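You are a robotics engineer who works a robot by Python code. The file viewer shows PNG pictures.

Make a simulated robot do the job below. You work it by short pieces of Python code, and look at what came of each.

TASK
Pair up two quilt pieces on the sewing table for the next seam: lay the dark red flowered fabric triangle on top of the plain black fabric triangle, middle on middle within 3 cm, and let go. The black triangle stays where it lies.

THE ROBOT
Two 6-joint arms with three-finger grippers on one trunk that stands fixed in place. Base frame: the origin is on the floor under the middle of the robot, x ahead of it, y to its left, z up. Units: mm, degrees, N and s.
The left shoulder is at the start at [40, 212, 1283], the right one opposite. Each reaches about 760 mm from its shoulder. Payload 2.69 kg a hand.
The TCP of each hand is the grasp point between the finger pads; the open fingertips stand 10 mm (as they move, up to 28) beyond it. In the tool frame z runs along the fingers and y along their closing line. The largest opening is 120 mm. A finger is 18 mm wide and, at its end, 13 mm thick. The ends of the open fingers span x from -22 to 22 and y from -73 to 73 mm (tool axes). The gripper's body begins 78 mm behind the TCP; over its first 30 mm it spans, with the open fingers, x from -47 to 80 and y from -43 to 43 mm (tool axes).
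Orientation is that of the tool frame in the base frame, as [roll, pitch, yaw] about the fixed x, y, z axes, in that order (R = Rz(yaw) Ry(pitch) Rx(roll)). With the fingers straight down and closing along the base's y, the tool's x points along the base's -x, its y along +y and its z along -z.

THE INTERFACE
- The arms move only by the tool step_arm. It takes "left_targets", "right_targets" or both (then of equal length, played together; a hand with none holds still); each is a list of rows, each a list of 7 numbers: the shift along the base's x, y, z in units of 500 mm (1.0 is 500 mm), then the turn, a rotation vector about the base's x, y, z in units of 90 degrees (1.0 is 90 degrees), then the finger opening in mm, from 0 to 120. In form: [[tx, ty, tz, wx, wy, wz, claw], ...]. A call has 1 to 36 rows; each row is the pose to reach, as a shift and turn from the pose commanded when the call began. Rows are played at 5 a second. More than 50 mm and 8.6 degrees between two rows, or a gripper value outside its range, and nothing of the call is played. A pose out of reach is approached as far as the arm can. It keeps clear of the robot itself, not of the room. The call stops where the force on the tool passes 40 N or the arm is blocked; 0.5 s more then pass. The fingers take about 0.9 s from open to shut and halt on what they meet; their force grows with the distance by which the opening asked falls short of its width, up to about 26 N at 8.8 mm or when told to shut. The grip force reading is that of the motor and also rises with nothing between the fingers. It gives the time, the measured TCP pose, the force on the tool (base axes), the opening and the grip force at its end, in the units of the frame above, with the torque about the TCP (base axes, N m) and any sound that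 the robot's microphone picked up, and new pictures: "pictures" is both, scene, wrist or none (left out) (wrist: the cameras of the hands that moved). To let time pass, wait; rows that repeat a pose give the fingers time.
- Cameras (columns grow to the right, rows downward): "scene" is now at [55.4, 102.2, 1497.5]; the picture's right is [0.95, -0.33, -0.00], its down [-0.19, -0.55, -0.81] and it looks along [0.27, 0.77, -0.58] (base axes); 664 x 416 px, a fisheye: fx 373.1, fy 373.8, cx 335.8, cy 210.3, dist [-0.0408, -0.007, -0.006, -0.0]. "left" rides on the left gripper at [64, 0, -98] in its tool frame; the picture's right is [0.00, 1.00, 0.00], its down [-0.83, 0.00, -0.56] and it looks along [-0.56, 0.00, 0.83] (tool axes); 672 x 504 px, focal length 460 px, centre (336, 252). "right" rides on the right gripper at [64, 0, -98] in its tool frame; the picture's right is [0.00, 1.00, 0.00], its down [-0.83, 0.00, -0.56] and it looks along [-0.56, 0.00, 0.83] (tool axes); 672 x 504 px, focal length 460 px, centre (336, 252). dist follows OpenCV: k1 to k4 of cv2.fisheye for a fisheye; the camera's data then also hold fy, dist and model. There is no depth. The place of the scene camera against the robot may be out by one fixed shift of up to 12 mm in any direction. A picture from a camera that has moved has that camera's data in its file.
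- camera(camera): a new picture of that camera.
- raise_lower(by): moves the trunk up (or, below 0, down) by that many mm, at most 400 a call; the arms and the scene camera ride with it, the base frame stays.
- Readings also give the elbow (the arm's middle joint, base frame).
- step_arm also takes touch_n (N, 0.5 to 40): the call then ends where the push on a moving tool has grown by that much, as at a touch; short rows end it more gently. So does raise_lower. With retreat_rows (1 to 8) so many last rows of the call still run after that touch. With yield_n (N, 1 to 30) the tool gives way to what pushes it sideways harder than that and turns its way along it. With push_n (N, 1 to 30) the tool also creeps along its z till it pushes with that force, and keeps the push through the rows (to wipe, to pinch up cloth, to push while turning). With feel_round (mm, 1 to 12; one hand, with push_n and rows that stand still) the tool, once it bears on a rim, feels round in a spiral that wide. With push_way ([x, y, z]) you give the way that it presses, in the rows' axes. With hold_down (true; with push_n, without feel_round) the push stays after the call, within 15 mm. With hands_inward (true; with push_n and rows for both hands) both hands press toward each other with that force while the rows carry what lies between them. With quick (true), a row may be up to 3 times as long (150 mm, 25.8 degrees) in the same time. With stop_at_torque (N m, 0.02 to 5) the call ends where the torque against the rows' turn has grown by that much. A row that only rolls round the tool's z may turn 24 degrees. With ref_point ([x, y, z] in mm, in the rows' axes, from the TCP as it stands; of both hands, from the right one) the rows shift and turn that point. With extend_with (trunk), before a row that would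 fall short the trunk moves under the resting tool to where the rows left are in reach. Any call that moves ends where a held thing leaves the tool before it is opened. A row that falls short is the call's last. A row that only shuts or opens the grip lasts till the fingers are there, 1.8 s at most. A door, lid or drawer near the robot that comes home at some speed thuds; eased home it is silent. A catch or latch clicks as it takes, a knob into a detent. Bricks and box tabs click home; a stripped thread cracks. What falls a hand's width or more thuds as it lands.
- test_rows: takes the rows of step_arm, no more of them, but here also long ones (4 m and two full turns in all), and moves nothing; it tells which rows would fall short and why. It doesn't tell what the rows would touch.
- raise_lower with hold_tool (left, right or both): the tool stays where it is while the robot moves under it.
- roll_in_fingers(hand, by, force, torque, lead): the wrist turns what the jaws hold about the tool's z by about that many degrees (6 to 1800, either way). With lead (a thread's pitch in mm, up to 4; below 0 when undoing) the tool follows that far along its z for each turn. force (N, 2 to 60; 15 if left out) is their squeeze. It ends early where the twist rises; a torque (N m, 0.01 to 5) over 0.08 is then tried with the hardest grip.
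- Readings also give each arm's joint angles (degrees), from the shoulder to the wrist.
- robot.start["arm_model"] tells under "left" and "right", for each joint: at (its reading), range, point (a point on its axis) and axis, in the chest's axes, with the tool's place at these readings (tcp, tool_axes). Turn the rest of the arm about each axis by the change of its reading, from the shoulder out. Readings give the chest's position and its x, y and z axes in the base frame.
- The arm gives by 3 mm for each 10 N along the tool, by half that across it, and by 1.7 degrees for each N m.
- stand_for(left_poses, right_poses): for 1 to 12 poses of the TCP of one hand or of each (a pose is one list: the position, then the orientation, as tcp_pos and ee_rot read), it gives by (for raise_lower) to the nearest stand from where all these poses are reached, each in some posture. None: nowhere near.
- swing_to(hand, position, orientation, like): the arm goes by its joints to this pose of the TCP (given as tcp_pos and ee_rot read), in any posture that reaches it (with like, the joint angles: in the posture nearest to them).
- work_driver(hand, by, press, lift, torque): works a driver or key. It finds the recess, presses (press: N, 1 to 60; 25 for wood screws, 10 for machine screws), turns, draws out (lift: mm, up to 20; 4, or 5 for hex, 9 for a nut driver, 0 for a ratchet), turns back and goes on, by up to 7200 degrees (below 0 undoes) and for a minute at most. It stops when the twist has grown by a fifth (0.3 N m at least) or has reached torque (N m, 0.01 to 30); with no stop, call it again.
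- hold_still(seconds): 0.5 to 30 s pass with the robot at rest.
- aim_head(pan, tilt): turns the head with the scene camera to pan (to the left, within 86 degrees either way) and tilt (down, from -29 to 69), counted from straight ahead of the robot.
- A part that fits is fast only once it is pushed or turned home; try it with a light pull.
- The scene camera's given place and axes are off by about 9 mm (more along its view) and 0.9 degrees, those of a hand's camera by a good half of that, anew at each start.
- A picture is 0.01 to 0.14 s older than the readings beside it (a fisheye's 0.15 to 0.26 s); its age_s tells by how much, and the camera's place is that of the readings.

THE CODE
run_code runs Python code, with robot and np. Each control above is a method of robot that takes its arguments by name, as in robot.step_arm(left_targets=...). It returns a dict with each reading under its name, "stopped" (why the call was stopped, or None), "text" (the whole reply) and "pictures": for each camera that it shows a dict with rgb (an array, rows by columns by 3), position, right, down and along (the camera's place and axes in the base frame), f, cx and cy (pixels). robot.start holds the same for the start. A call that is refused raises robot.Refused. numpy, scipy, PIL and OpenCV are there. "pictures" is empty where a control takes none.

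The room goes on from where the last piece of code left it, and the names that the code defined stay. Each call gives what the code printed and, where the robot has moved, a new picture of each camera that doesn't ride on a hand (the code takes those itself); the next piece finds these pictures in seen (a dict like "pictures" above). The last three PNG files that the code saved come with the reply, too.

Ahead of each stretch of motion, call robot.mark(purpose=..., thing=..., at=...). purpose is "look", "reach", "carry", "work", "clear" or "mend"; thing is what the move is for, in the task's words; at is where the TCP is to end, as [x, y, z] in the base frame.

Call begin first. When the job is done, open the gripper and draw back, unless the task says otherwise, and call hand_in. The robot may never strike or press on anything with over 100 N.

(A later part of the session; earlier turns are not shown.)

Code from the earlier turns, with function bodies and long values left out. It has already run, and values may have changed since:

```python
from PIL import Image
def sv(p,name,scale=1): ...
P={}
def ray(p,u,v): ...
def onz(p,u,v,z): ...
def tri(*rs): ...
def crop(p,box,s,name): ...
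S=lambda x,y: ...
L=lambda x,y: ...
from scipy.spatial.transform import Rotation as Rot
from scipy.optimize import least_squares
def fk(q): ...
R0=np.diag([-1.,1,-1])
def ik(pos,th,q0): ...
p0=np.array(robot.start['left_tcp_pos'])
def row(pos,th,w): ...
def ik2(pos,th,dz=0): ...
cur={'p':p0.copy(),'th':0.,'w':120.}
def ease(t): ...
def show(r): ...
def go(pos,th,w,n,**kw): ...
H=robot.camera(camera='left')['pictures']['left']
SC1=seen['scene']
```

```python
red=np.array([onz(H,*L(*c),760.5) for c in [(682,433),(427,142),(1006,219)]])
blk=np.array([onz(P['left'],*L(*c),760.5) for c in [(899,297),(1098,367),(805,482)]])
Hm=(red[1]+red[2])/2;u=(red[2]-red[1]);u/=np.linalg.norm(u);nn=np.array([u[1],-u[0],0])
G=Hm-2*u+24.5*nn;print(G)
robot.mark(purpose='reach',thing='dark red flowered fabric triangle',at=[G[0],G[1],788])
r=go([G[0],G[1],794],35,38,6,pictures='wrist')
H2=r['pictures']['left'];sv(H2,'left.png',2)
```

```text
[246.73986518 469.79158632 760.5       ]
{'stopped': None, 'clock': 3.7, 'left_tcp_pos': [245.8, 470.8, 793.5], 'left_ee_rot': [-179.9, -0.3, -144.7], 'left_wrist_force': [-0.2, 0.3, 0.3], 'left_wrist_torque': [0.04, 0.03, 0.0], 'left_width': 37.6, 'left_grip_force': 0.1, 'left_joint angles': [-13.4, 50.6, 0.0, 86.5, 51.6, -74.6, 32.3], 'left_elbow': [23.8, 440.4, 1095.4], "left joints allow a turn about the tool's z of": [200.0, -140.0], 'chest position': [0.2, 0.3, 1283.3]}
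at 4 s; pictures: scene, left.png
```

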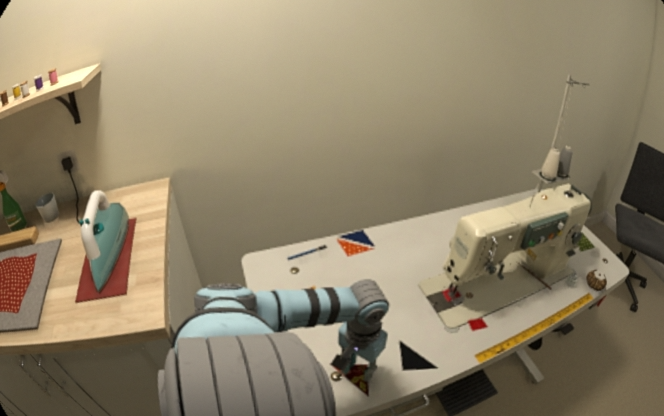

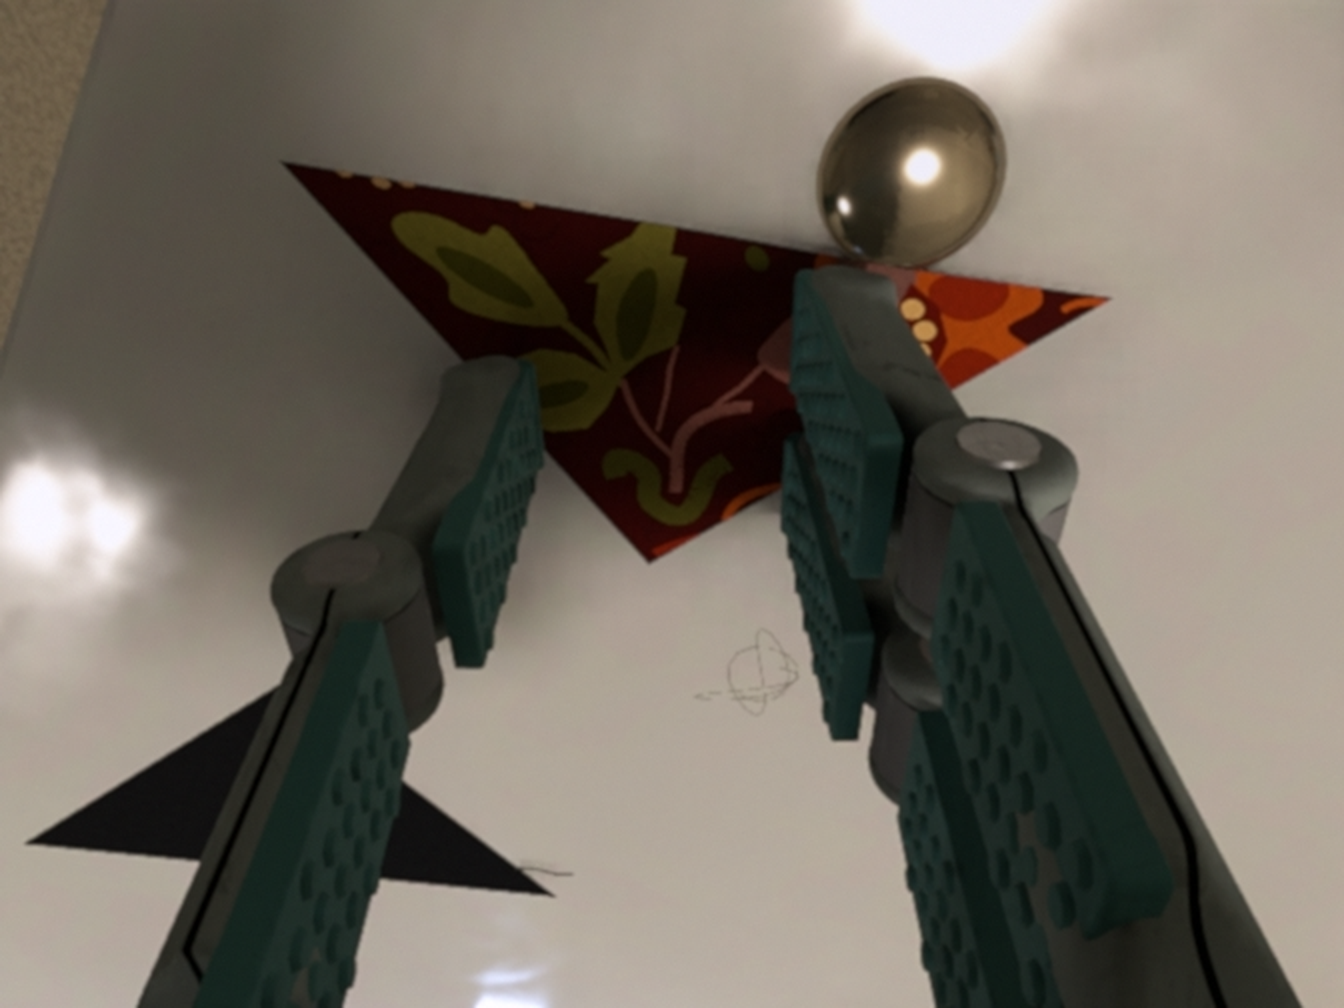

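```python
red2=np.array([onz(H2,*L(*c),760.5) for c in [(650,563),(281,161),(1113,298)]]);print(red2.round(1),red2.mean(0))
for n,a,b in [('RA',(682,433),(650,563)),('near',(427,142),(281,161)),('far',(1006,219),(1113,298)),('blk far',(613,721),(557,897))]:
    print(n,tri(ray(H,*L(*a)),ray(H2,*L(*b))))
print('blk near',tri(ray(P['left'],*L(805,482)),ray(H2,*L(24,843))))
Hm2=(red2[1]+red2[2])/2
for n,c in [('thumb a',(535,364)),('thumb b',(544,462)),('thumb outer',(443,372)),('f1 a',(797,272)),('f1 b',(791,388)),('f1 outer',(893,282)),('f2 a',(785,440)),('f2 b',(780,525))]:
    X=onz(H2,*L(*c),766.5);print(n,X.round(1),'u',round((X-Hm2)@u,1),'n',round((X-Hm2)@nn,1))
```

```text
[[280.2 486.8 760.5]
 [251.6 405.3 760.5]
 [198.5 516.2 760.5]] [243.44845297 469.42434028 760.5       ]
RA (array([274.81751782, 483.85313593, 768.71500258]), [np.float64(0.3639296295544959), np.float64(0.3639296295544834)])
near (array([247.04846315, 407.21950594, 770.74913853]), [np.float64(0.24450163349750462), np.float64(0.24450163349740667)])
far (array([197.97466384, 516.02781878, 760.48459907]), [np.float64(0.5769160352306293), np.float64(0.5769160352306382)])
blk far (array([368.20339464, 520.96728753, 766.83087938]), [np.float64(0.2654339724092179), np.float64(0.26543397240908784)])
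blk near (array([424.5715648 , 412.50590421, 762.47104338]), [np.float64(1.9196804231671982), np.float64(1.9196804231672413)])
thumb a [255.2 449.1 766.5] u -23.5 n 22.2
thumb b [269.3 459.  766.5] u -20.7 n 39.1
thumb outer [264.4 438.3 766.5] u -37.2 n 25.7
f1 a [221.5 472.5 766.5] u 12.2 n 1.9
f1 b [236.2 483.3 766.5] u 15.6 n 19.9
f1 outer [214.8 484.7 766.5] u 26.1 n 1.1
f2 a [243.9 488.3 766.5] u 16.7 n 28.9
f2 b [257.2 497.9 766.5] u 19.6 n 45.1
at 4 s; pictures: none, as the robot has not moved
```

```python
d=2*u-1*nn
robot.mark(purpose='work',thing='dark red flowered fabric triangle',at=[G[0]+d[0],G[1]+d[1],788])
rows=[list(d/500)+[0,0,0,w] for w in (38,38,38,38,38,38,26,14,0,0)]
r=robot.step_arm(left_targets=rows,push_n=5,pictures='wrist');print(r['text'])
H3=r['pictures']['left'];sv(H3,'left.png',2)
```

```text
clock: 20.3
left_tcp_pos: [244.7, 470.0, 786.8]
left_ee_rot: [179.8, 0.0, -144.8]
left_wrist_force: [-0.1, -0.1, 5.9]
left_mean force: [-0.05, 0.33, 4.67]
left_wrist_torque: [0.0, 0.0, -0.01]
left_width: 1.7
left_grip_force: 5.2
left_joint angles: [-13.1, 49.4, 0.0, 85.1, 50.3, -73.9, 31.2]
left_elbow: [27.8, 435.6, 1093.9]
right_tcp_pos: [453.6, -212.4, 910.7]
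right_ee_rot: [180.0, 0.0, -180.0]
right_wrist_force: [-0.2, 0.6, 0.5]
right_mean force: [-0.05, 0.01, 0.01]
right_wrist_torque: [-0.01, 0.01, -0.01]
right_width: 119.8
right_grip_force: 0.0
right_joint angles: [33.7, 0.0, 0.0, 81.3, 0.0, -115.0, 0.0]
right_elbow: [225.6, -215.3, 1055.2]
left joints allow a turn about the tool's z of: [200.0, -140.0]
trunk travel left (down, up): [-410.0, 87.0]
chest position: [0.6, 1.2, 1282.9]
chest axes: [[1.0, 0.0, 0.0003], [0.0, 1.0, 0.0007], [-0.0003, -0.0007, 1.0]]
head pan, tilt: [71.0, 35.6]
at 20 s; pictures: scene, left.png
```

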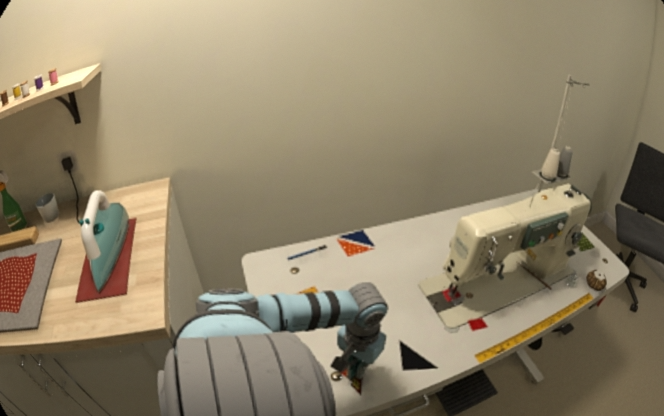

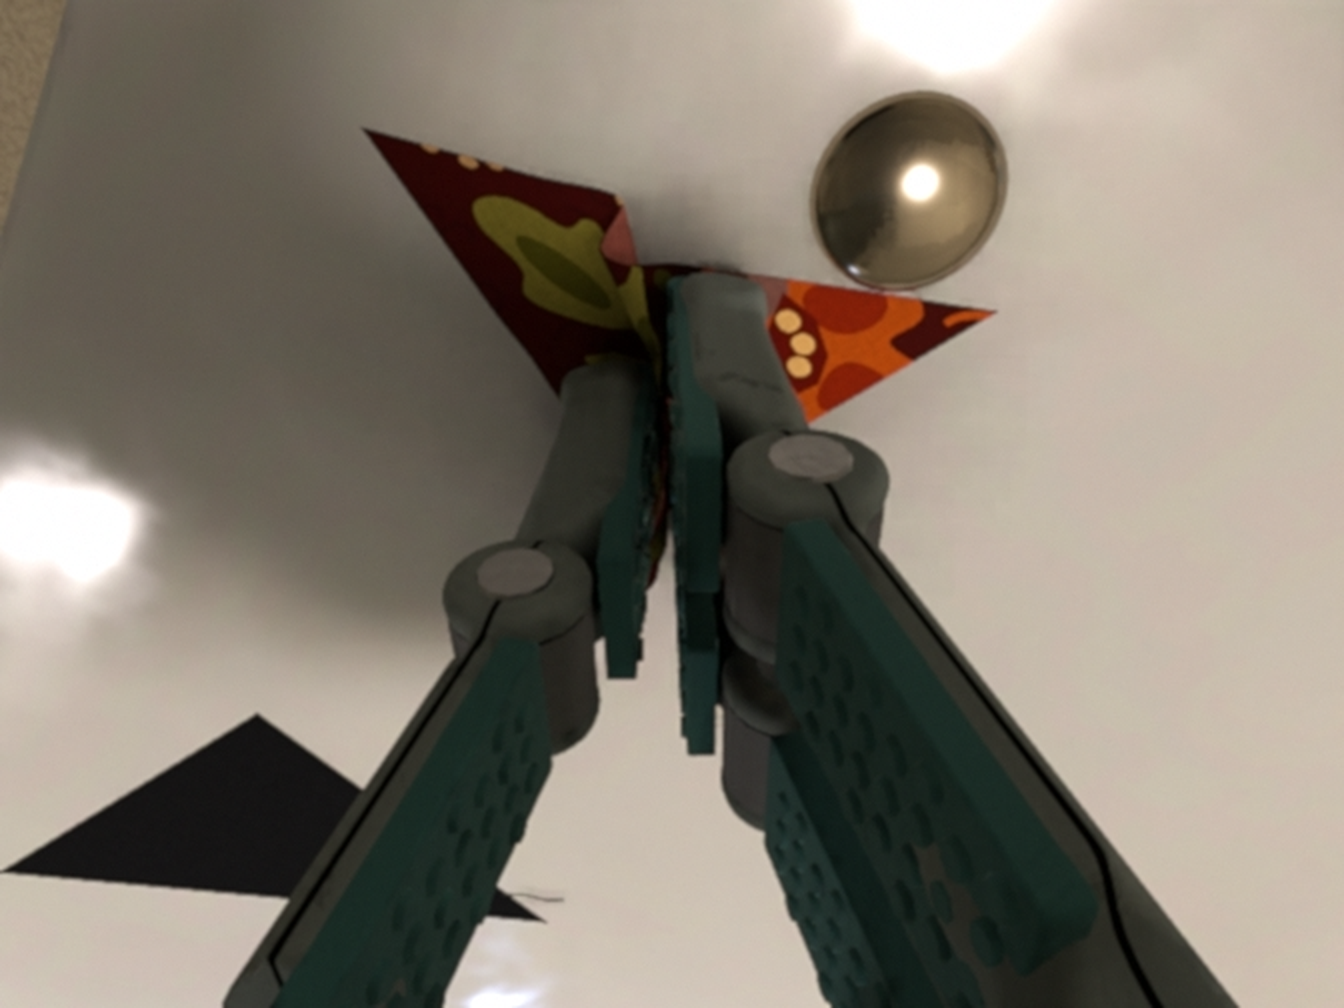

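```python
Gp=np.array([G[0]+d[0],G[1]+d[1],786.5]);print(Gp)
cur.update(p=Gp.copy(),th=35,w=0)
robot.mark(purpose='carry',thing='dark red flowered fabric triangle',at=[378,459,790])
r=go([Gp[0]+10,Gp[1]-2,846],30,0,6,pictures='wrist')
H4=r['pictures']['left'];sv(H4,'left.png',2)
s=robot.camera(camera='scene')['pictures']['scene'];crop(s,(310,310,460,416),8,'c1.png')
```

```text
[244.97224897 471.1610873  786.5       ]
{'stopped': None, 'clock': 21.9, 'left_tcp_pos': [255.2, 469.7, 843.7], 'left_ee_rot': [179.9, 0.2, -149.6], 'left_wrist_force': [0.2, 0.4, -0.1], 'left_wrist_torque': [0.0, -0.03, -0.01], 'left_width': 1.7, 'left_grip_force': 4.5, 'left_joint angles': [-16.7, 60.1, 0.0, 96.1, 58.5, -76.4, 35.7], 'left_elbow': [26.3, 465.1, 1133.3], "left joints allow a turn about the tool's z of": [200.0, -130.0], 'chest position': [0.7, 0.0, 1283.9]}
at 22 s; pictures: scene, left.png, c1.png
```

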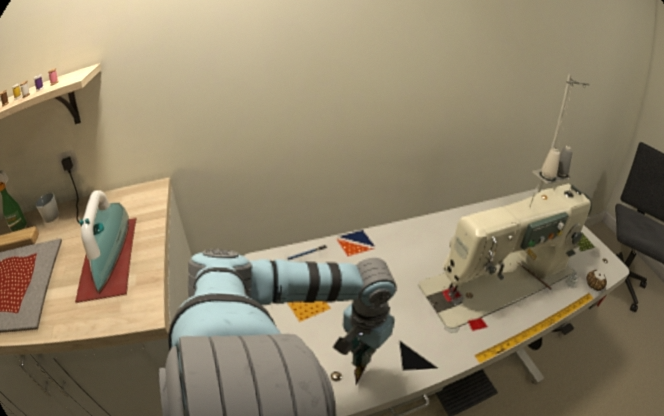

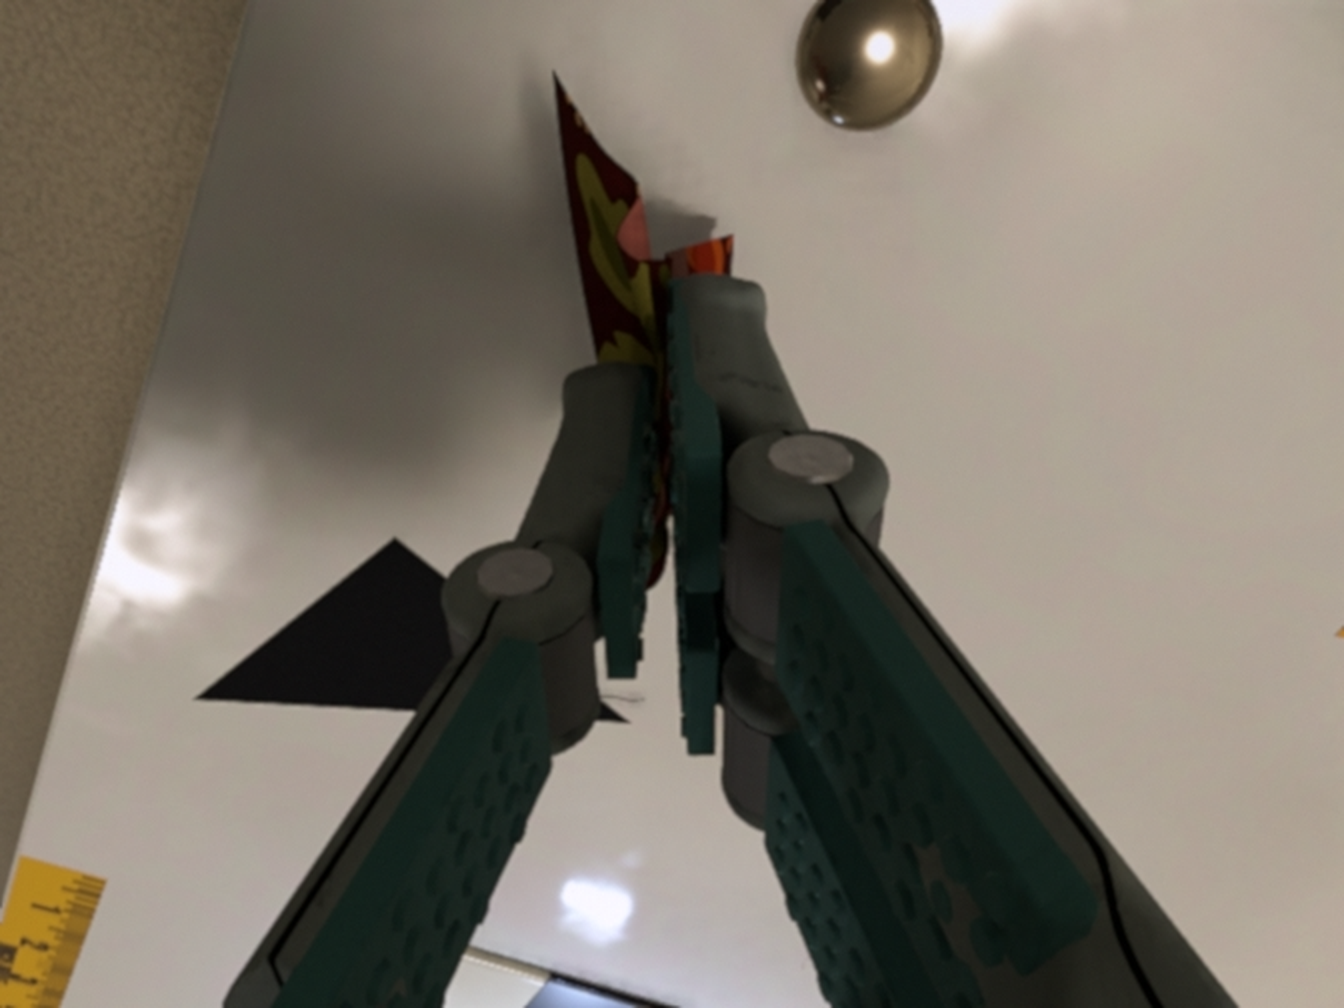

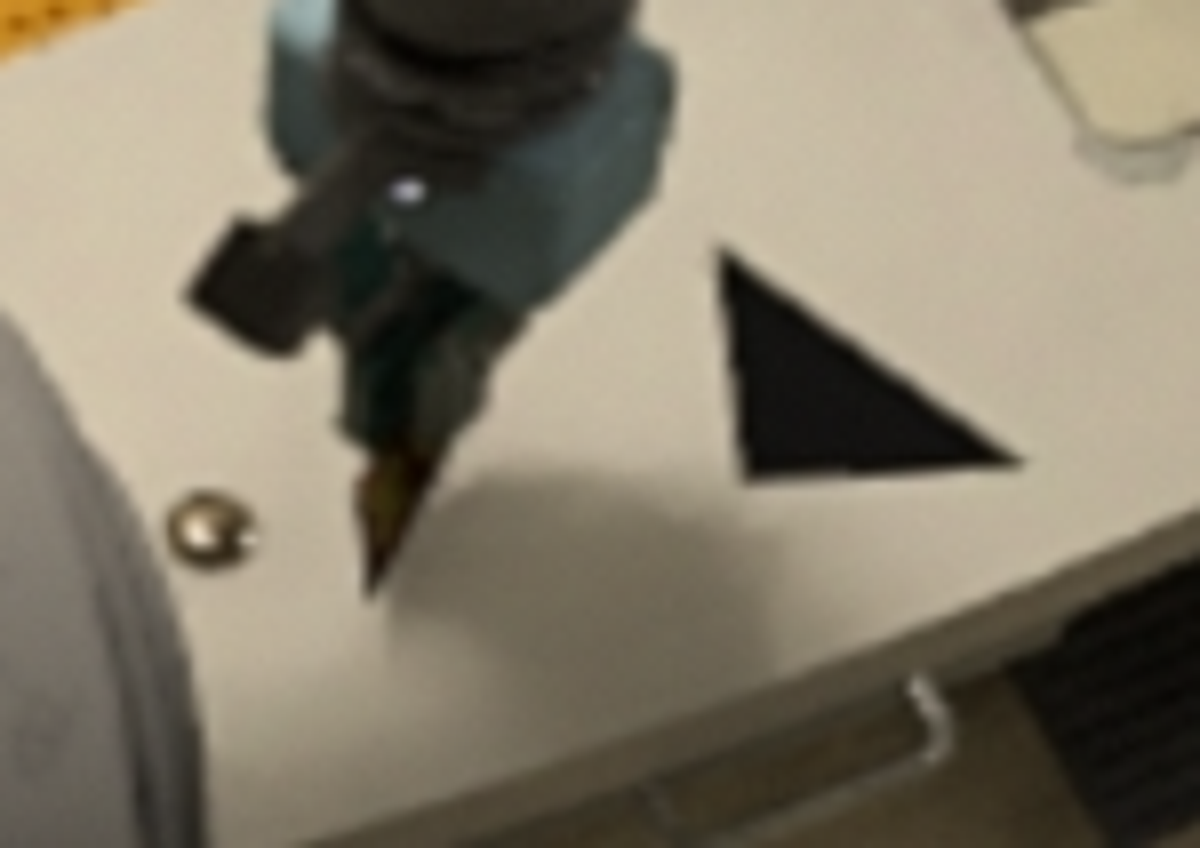

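```python
cur['p'][2]=844.5
b4=np.array([onz(H4,*L(*c),760.5) for c in [(395,537),(631,722),(194,699)]]);print(b4.round(1),b4.mean(0))
b3=np.array([onz(H3,*L(*c),760.5) for c in [(257,712),(549,922),(-2,872)]]);print(b3.round(1),b3.mean(0))
# machine head from scene (c2 crop: origin 270,220, x6)
for z in (800,850,900,950,1000):
    print(z,[onz(SC1,270+x/6-.5,220+y/6-.5,z).round() for x,y in [(1045,305),(1110,385),(1108,40),(1195,105)]])
print('needle',onz(SC1,270+1095/6-.5,220+455/6-.5,764))
F=np.array([379,458,790.])
St=np.array([422,475,838.])
n=24
v=np.minimum(np.minimum(np.arange(1,n+1),np.arange(n,0,-1))/3.5,1);sarr=np.cumsum(v)/v.sum()
rows=[]
for s_ in sarr:
    dp=(St-cur['p'])*s_+np.array([0,-10,16])*np.sin(np.pi*s_)
    rows.append(list(dp/500)+[0,0,-175*s_/90,0])
print(175*v.max()/v.sum(),ik2(St,-145)[0].round(),ik2(F,-145)[0].round())
print(robot.test_rows(left_targets=rows)['text'])
```

```text
[[347.1 443.4 760.5]
 [375.3 524.6 760.5]
 [427.7 414.7 760.5]] [383.34286552 460.89451404 760.5       ]
[[346.5 442.3 760.5]
 [375.  524.1 760.5]
 [428.  413.3 760.5]] [383.17640148 459.92218161 760.5       ]
800 [array([559., 663., 800.]), array([560., 609., 800.]), array([697., 821., 800.]), array([711., 758., 800.])]
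850 [array([523., 623., 850.]), array([524., 572., 850.]), array([651., 769., 850.]), array([664., 711., 850.])]
900 [array([486., 583., 900.]), array([488., 536., 900.]), array([605., 718., 900.]), array([617., 664., 900.])]
950 [array([450., 543., 950.]), array([452., 500., 950.]), array([559., 666., 950.]), array([570., 617., 950.])]
1000 [array([ 414.,  503., 1000.]), array([ 415.,  463., 1000.]), array([ 513.,  615., 1000.]), array([ 523.,  570., 1000.])]
needle [556.16574144 600.11957255 764.        ]
8.166666666666666 [  37.   33.    0.   43.   26.  -85. -168.] [  23.   33.    0.   54.   30.  -82. -164.]
every row is in reach
at 22 s; pictures: scene
```

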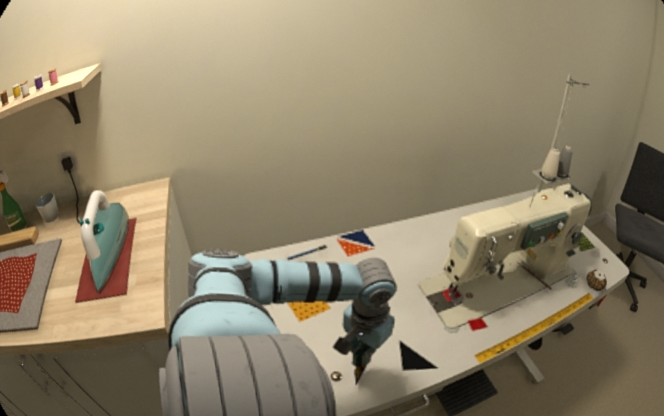

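```python
robot.mark(purpose='carry',thing='dark red flowered fabric triangle',at=[380,460,790])
St=np.array([422,476,837.])
rows=[]
for s_ in sarr:
    dp=(St-cur['p'])*s_+np.array([0,-10,16])*np.sin(np.pi*s_)
    rows.append(list(dp/500)+[0,0,-171*s_/90,0])
r=robot.step_arm(left_targets=rows,pictures='wrist');show(r)
cur.update(p=St.copy(),th=-141)
H5=r['pictures']['left'];sv(H5,'left.png',2)
s=robot.camera(camera='scene')['pictures']['scene'];crop(s,(350,280,500,400),8,'c1.png')
```

```text
{'stopped': None, 'clock': 27.5, 'left_tcp_pos': [423.6, 476.2, 837.5], 'left_ee_rot': [180.0, 0.1, 39.0], 'left_wrist_force': [-0.8, -0.3, -0.3], 'left_wrist_torque': [0.02, -0.02, 0.02], 'left_width': 1.7, 'left_grip_force': 4.9, 'left_joint angles': [37.5, 32.7, 0.0, 41.8, 25.6, -84.9, -164.8], 'left_elbow': [213.2, 372.1, 1104.0], "left joints allow a turn about the tool's z of": [0.0, -330.0], 'chest position': [0.9, -0.1, 1283.9]}
at 28 s; pictures: scene, left.png, c1.png
```

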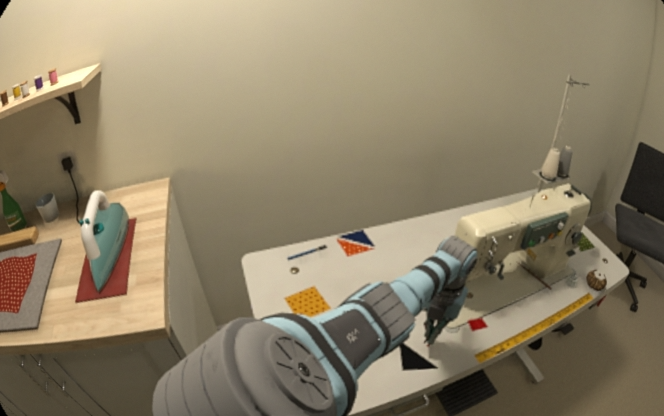

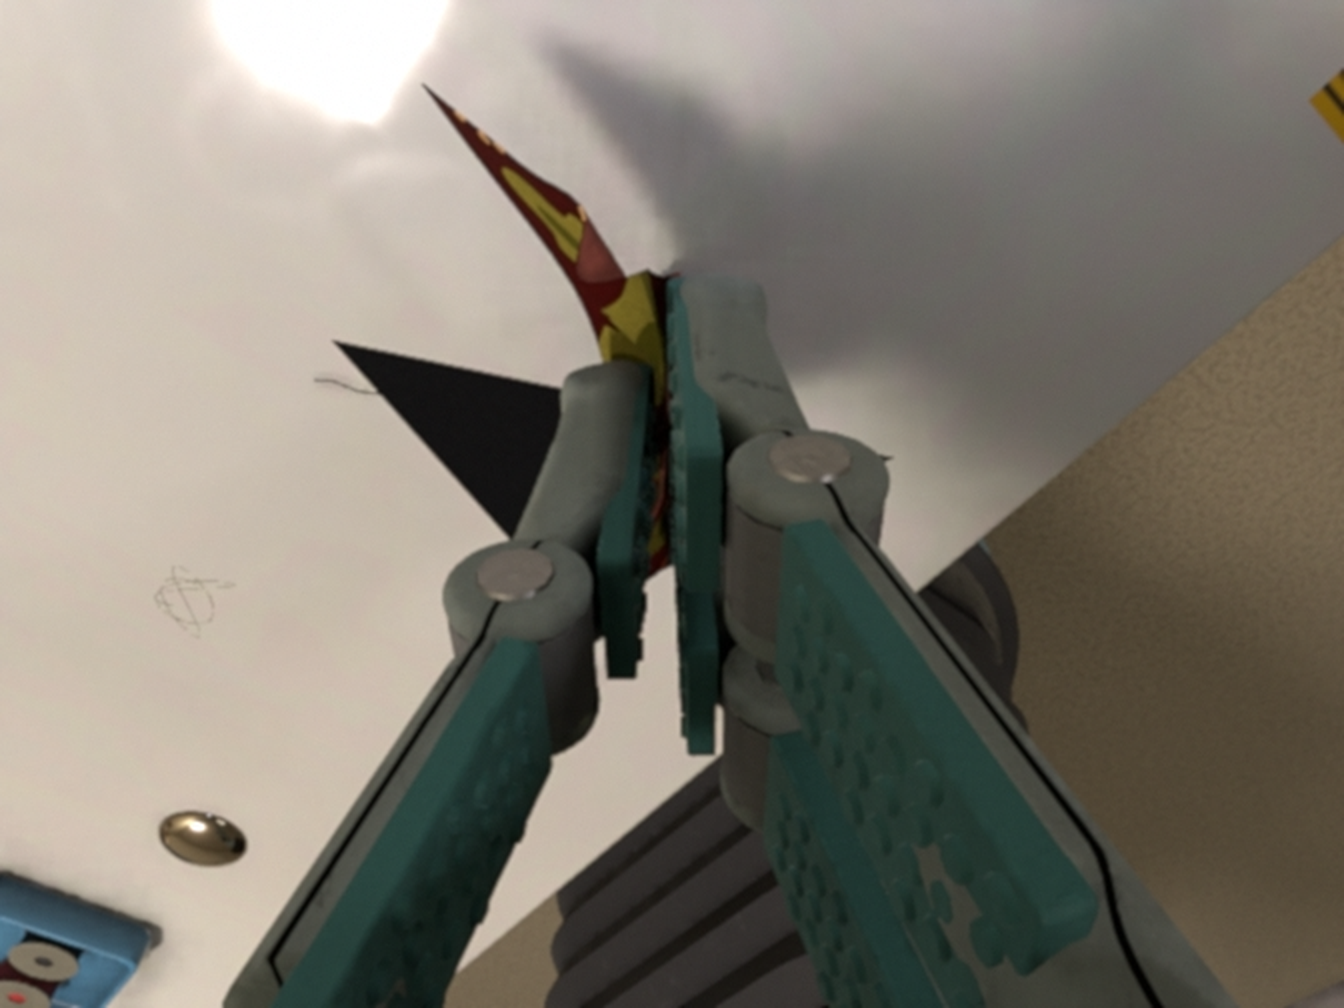

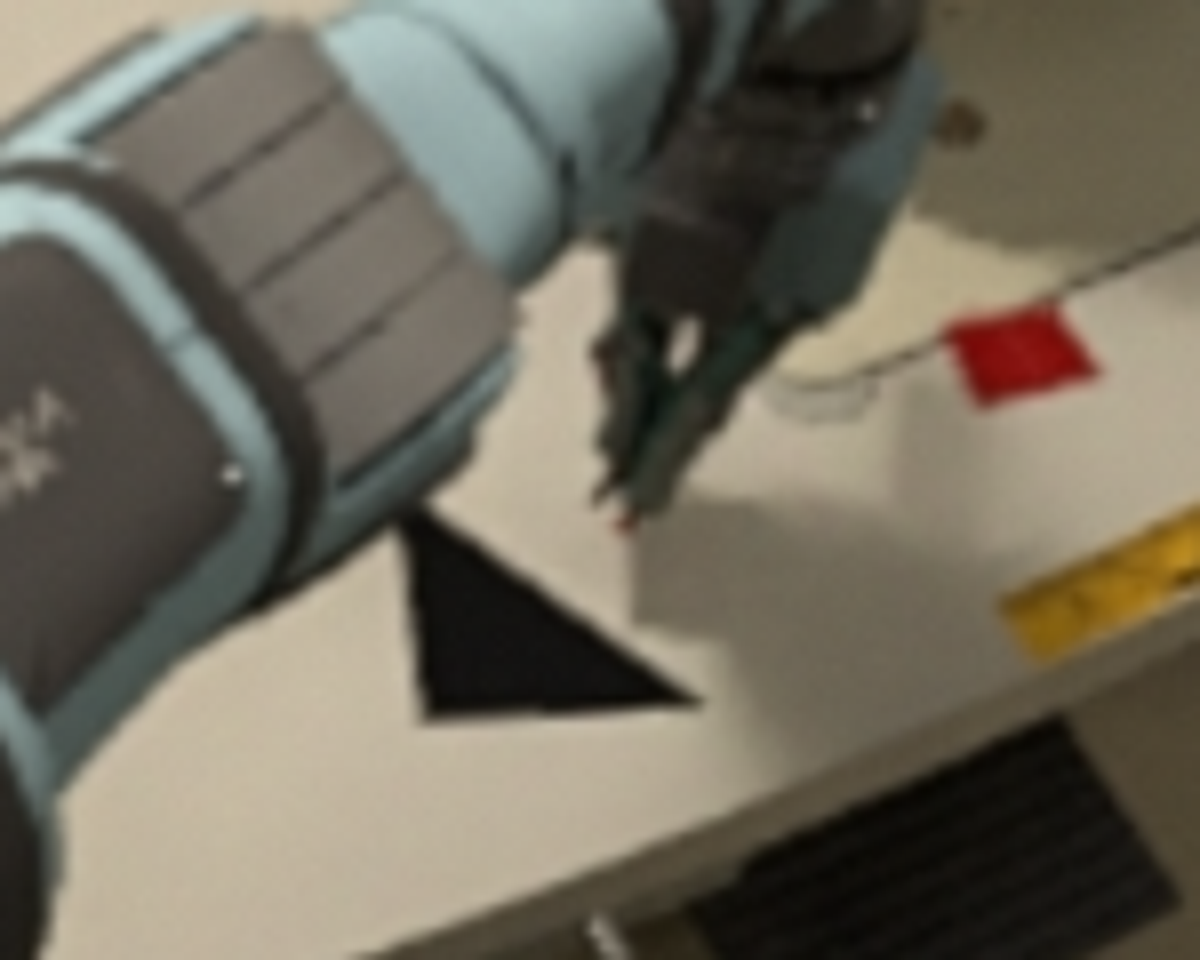

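```python
import time
ims=[];ss=[]
for i in range(4):
    r=robot.camera(camera='left');h=r['pictures']['left'];ims.append(h['rgb'][0:320,180:460]);print(r.get('clock'),r['text'][-60:])
    s=robot.camera(camera='scene')['pictures']['scene'];ss.append(s['rgb'].astype(float))
    time.sleep(.15)
Image.fromarray(np.vstack([np.hstack(ims[:2]),np.hstack(ims[2:])])).resize((1120,1280),Image.LANCZOS).save('c1.png')
s=dict(s);s['rgb']=np.mean(ss,0).astype(np.uint8);crop(s,(400,310,460,375),16,'c2.png');SC5=s
H5=h;crop(H5,(190,20,450,220),5,'left.png')
print(onz(H5,*L(332,340),760.5),onz(H5,*L(894,459),760.5))
```

```text
None taken
None taken
None taken
None taken
[369.77918877 521.14009747 760.5       ] [422.23494923 410.84291227 760.5       ]
at 28 s; pictures: c1.png, c2.png, left.png
```

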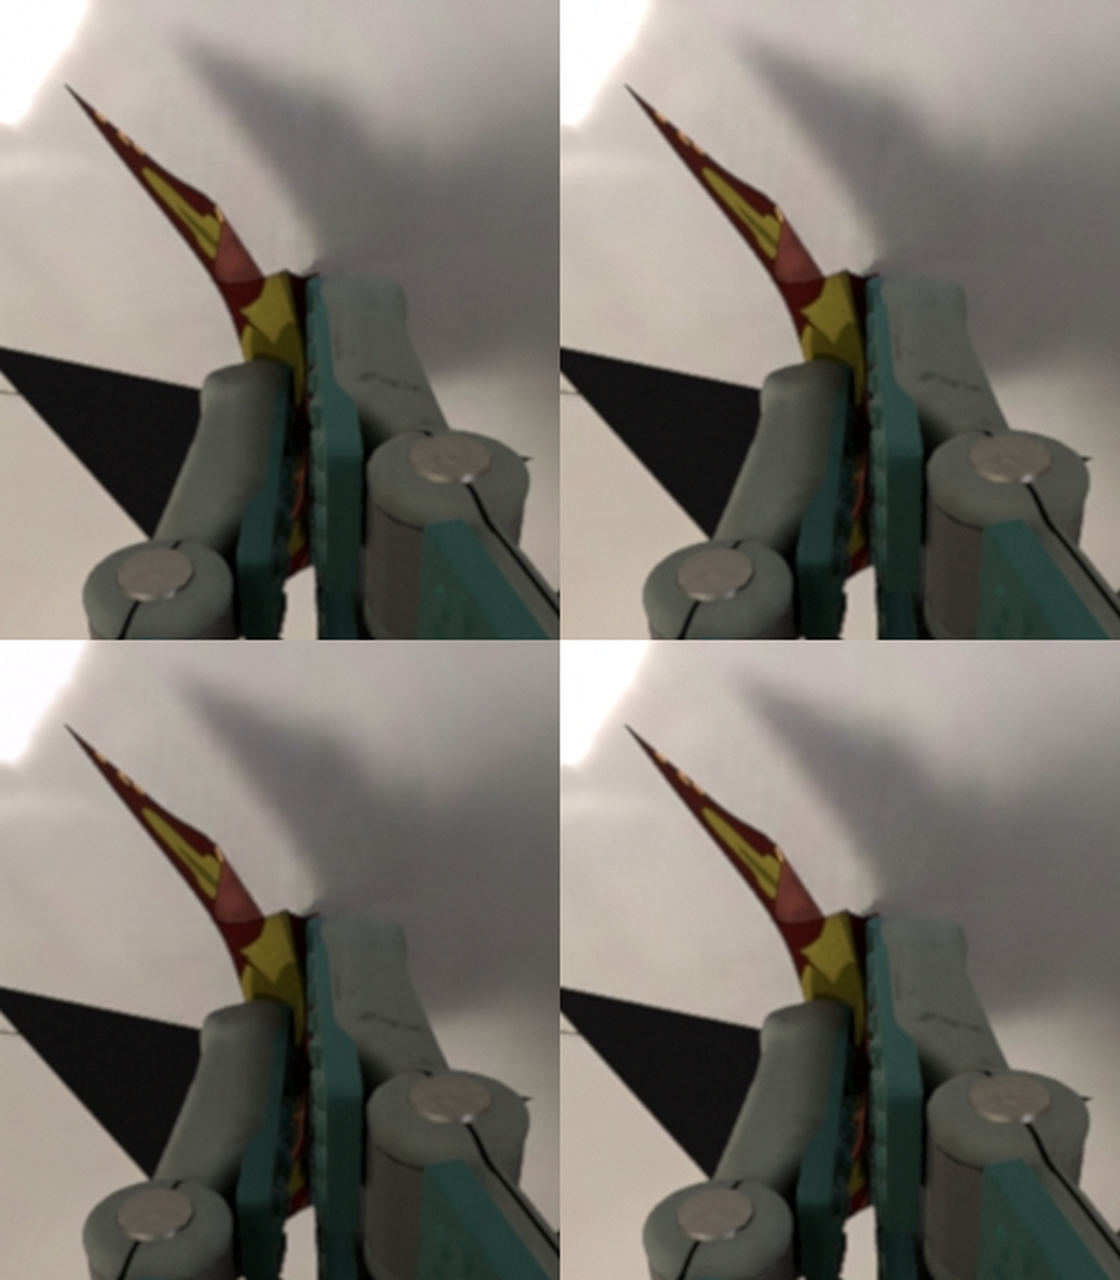

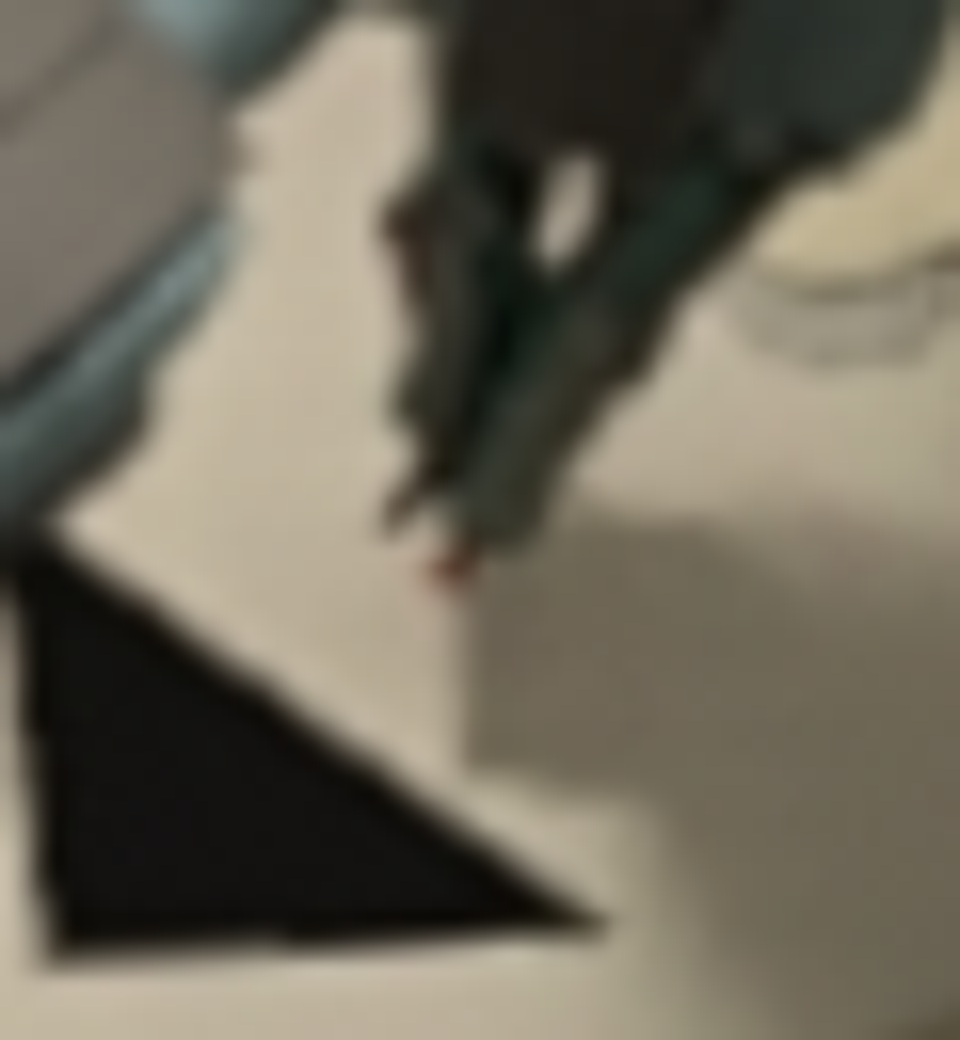

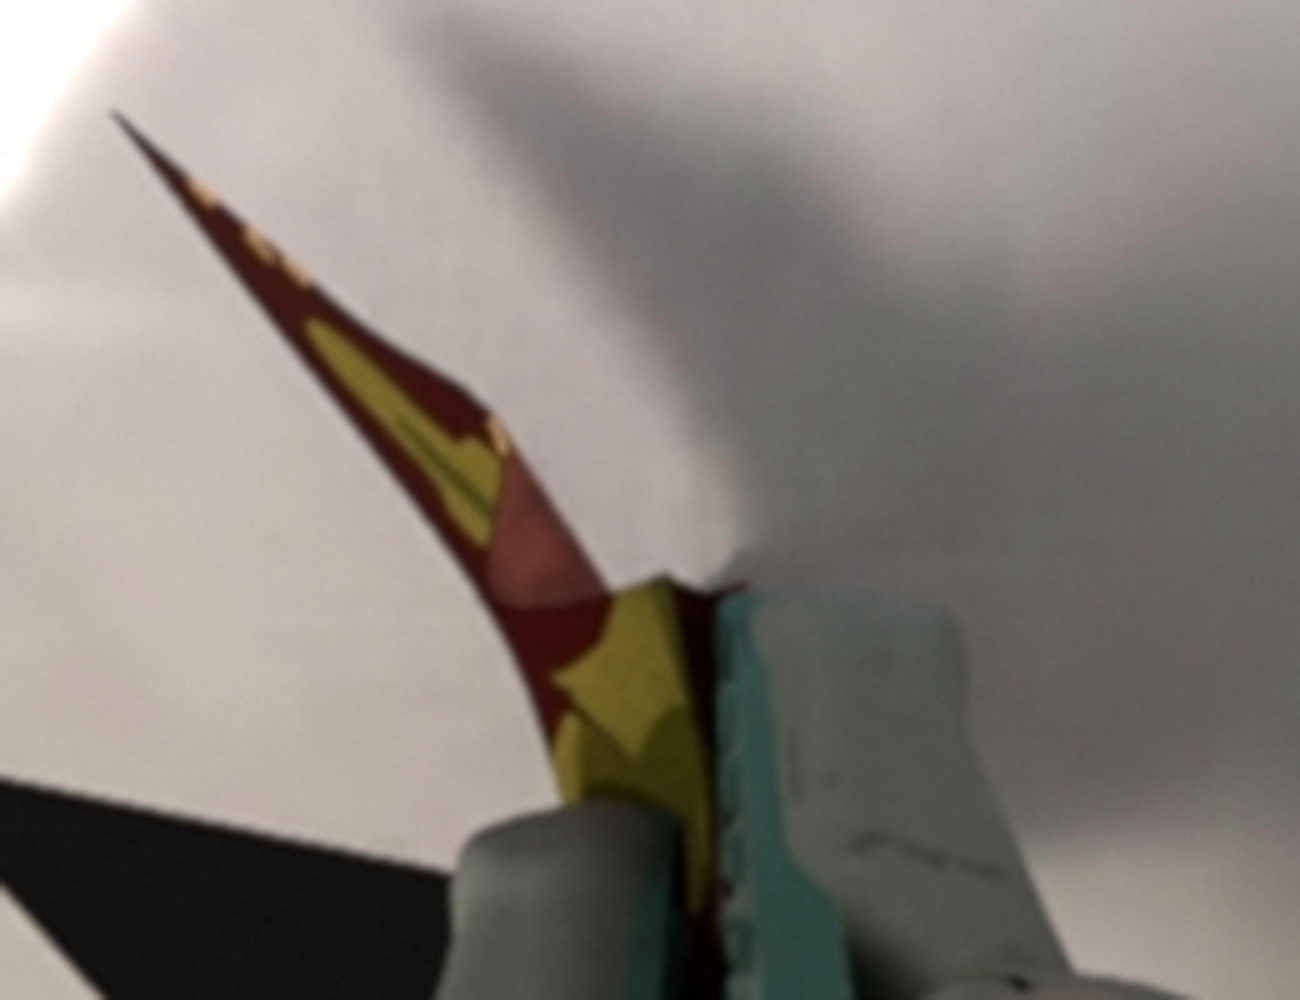

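```python
F=np.array([377,457,0.]);tx=np.array([.819,.574,0]);ty=np.array([.574,-.819,0])
def path(pts,**kw):
    rows=[]
    for a,b,z,th,w in pts:
        p=F+a*tx+b*ty+[0,0,z]
        rows.append(list((p-cur['p'])/500)+[0,0,(th-cur['th'])/90,w])
    r=robot.step_arm(left_targets=rows,**kw);show(r)
    cur.update(p=p,th=th,w=w);return r
def look():
    h=robot.camera(camera='left')['pictures']['left'];sv(h,'left.png',2)
    s=robot.camera(camera='scene')['pictures']['scene'];crop(s,(370,310,470,390),12,'c1.png');return h,s
r=path([(46,8,833.5,-141,0),(43,3,831,-141,0),(39,-3,828.5,-141,0),(34,-9,826,-141.5,0),(28,-14,822.5,-142,0),(21,-16,818,-142.5,0)],pictures='none')
H6,s=look()
```

```text
{'stopped': None, 'clock': 29.3, 'left_tcp_pos': [384.7, 483.0, 818.2], 'left_ee_rot': [179.8, -0.1, 37.6], 'left_wrist_force': [-1.1, 0.0, 0.6], 'left_wrist_torque': [-0.04, 0.0, 0.03], 'left_width': 1.7, 'left_grip_force': 4.9, 'left_joint angles': [26.2, 36.2, 0.0, 53.0, 32.2, -85.2, -163.2], 'left_elbow': [166.5, 383.8, 1085.5], "left joints allow a turn about the tool's z of": [0.0, -330.0], 'chest position': [0.6, 0.0, 1283.9]}
at 30 s; pictures: scene, left.png, c1.png
```

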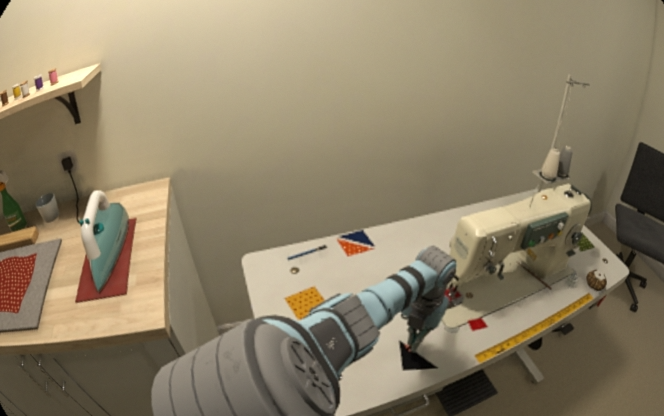

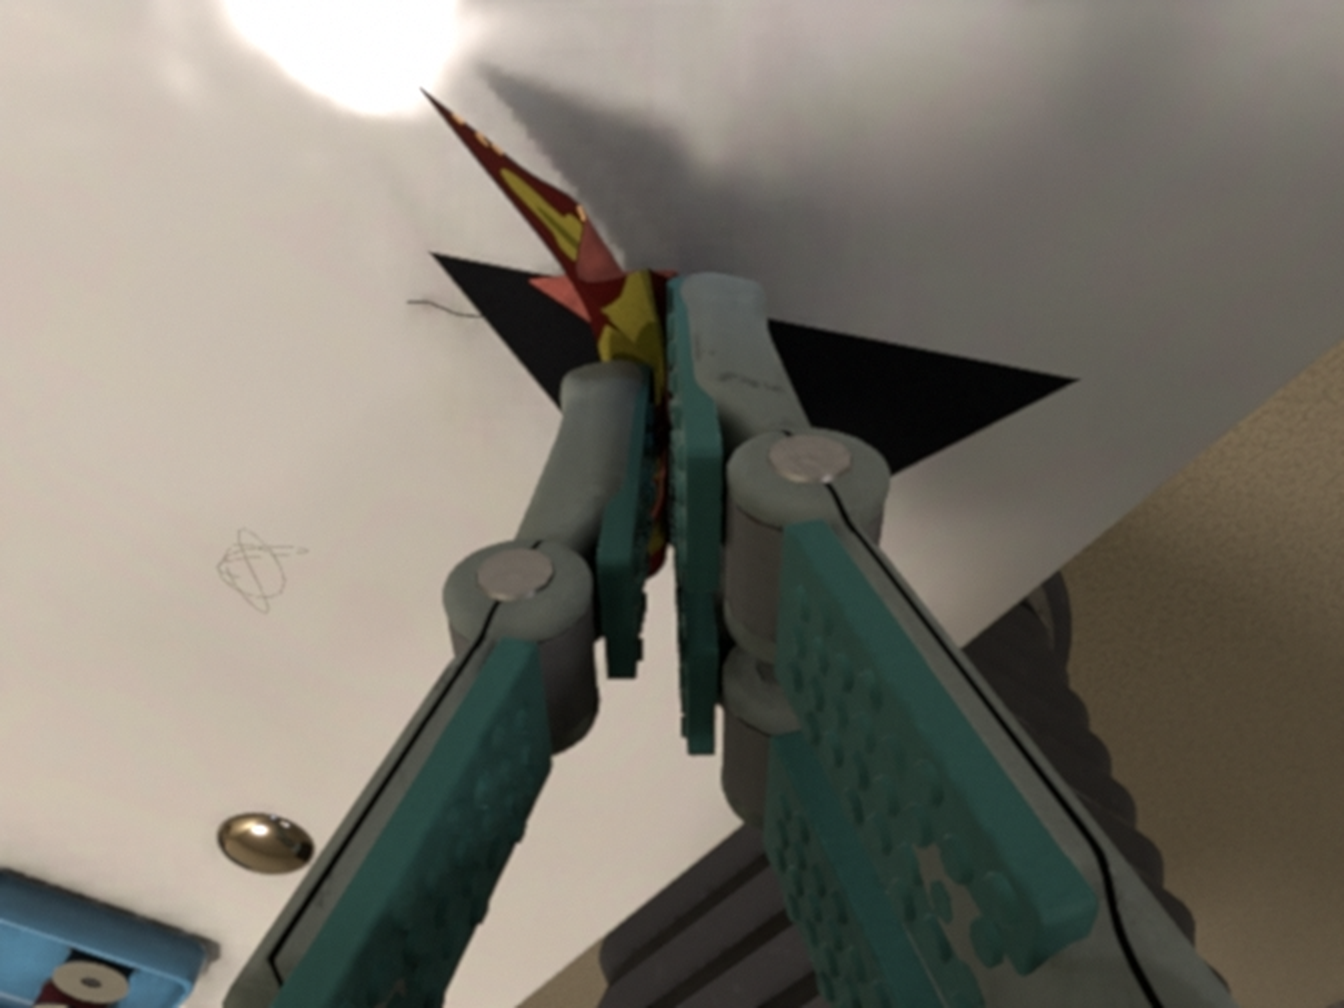

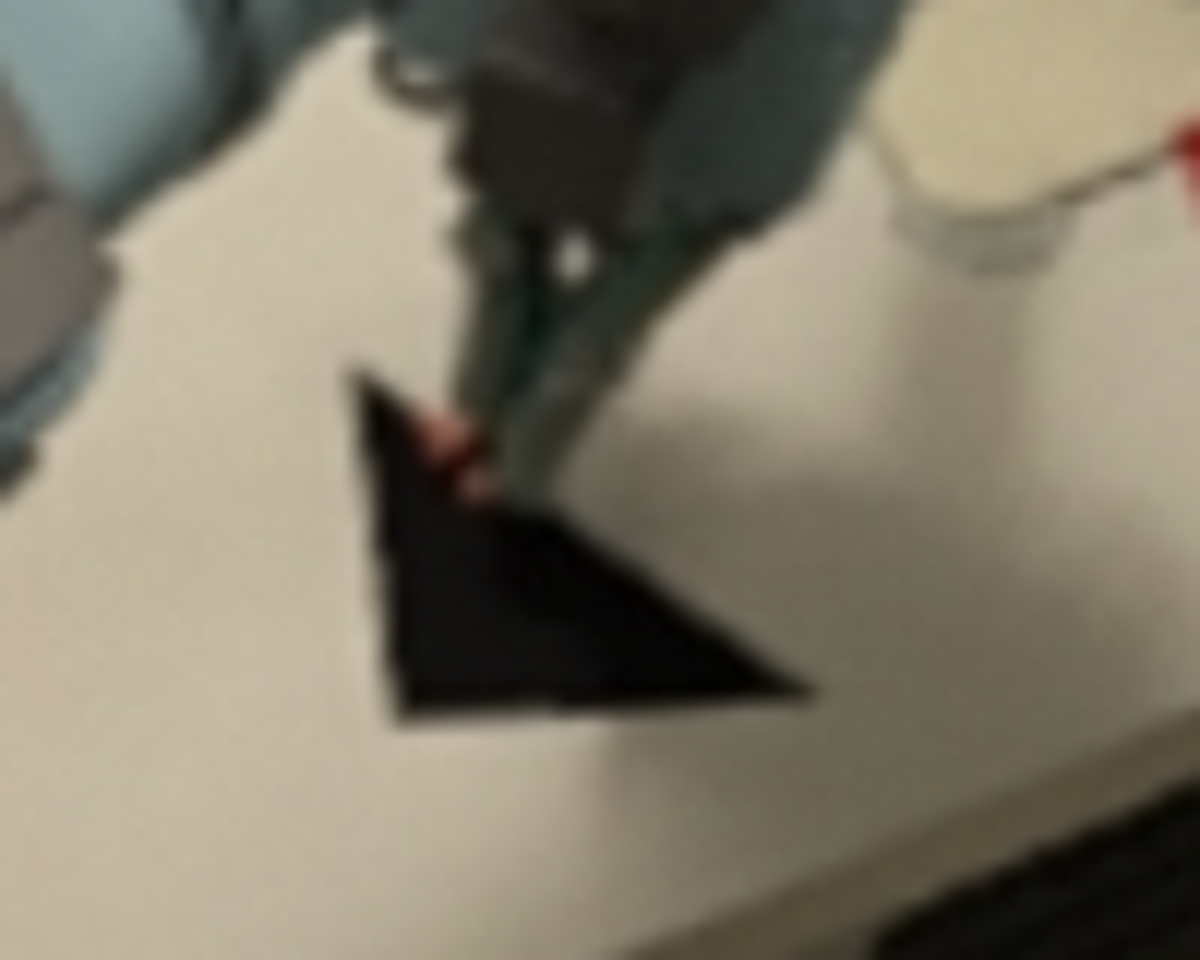

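```python
print('black',onz(H6,*L(428,251),760.5),onz(H6,*L(1081,380),760.5),'tipB',onz(H6,*L(528,280),762))
off=np.array([425,412.4,760.5])-onz(SC5,400+615/16-.5,310+928/16-.5,760.5);print(off)
for z in (762,770,780):
    X=onz(SC5,400+425/16-.5,310+590/16-.5,z)+off-[423,476,0];print(z,X@[.777,.629,0],X@[.629,-.777,0])
def Rtool(th,tilt): return Rot.from_euler('z',th,degrees=True).as_matrix()@R0@Rot.from_euler('x',-tilt,degrees=True).as_matrix()
print(Rtool(-145,30)[:,2]@ty)
def ik3(pos,Rt):
    def f(q):
        p,R,_=fk(q);return np.r_[p-pos,300*Rot.from_matrix(R@Rt.T).as_rotvec(),q[2]]
    s=least_squares(f,[26,36,0,53,32,-85,-163]);return s.x.round(),np.abs(s.fun).max().round(2),fk(s.x)[2][[3,5]].round().tolist()
def tcp_of(a,b,zt,th,tilt):
    R=Rtool(th,tilt);return F+a*tx+b*ty+[0,0,zt]-26*R[:,2],R
for t in (20,25,30,35):
  for zt in (815,795):
    print(t,zt,ik3(*tcp_of(10,0,zt,-143,t)))
```

```text
black [368.61335354 522.92367976 760.5       ] [421.77027792 412.55397609 760.5       ] tipB [375.34165907 506.43045483 762.        ]
[ 1.43526898e+01 -6.78334078e+00  1.13686838e-13]
762 3.07477182409224 1.6089822708552988
770 -2.5479050294106127 2.3911627237426423
780 -9.576251096289232 3.368888289851797
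0.5000591993690923
20 815 (array([  17.,   46.,    0.,   57.,   63.,  -79., -169.]), np.float64(0.0), [[126.0, 421.0, 1095.0], [335.0, 530.0, 1047.0]])
20 795 (array([  19.,   43.,   -0.,   51.,   62.,  -76., -173.]), np.float64(0.0), [[134.0, 413.0, 1090.0], [335.0, 530.0, 1027.0]])
25 815 (array([  17.,   47.,    0.,   53.,   70.,  -77., -175.]), np.float64(0.0), [[124.0, 425.0, 1098.0], [323.0, 546.0, 1038.0]])
25 795 (array([  19.,   44.,   -0.,   46.,   68.,  -75., -179.]), np.float64(0.0), [[135.0, 416.0, 1094.0], [323.0, 546.0, 1018.0]])
30 815 (array([  17.,   47.,    0.,   47.,   77.,  -76., -181.]), np.float64(0.0), [[126.0, 427.0, 1101.0], [311.0, 561.0, 1028.0]])
30 795 (array([  21.,   45.,   -0.,   39.,   75.,  -74., -187.]), np.float64(0.0), [[140.0, 418.0, 1099.0], [311.0, 561.0, 1008.0]])
35 815 (array([  20.,   47.,    0.,   39.,   82.,  -76., -190.]), np.float64(0.0), [[133.0, 426.0, 1105.0], [300.0, 576.0, 1017.0]])
35 795 (array([  26.,   44.,   -0.,   25.,   79.,  -75., -198.]), np.float64(0.0), [[158.0, 417.0, 1108.0], [300.0, 576.0, 997.0]])
at 30 s; pictures: none, as the robot has not moved
```

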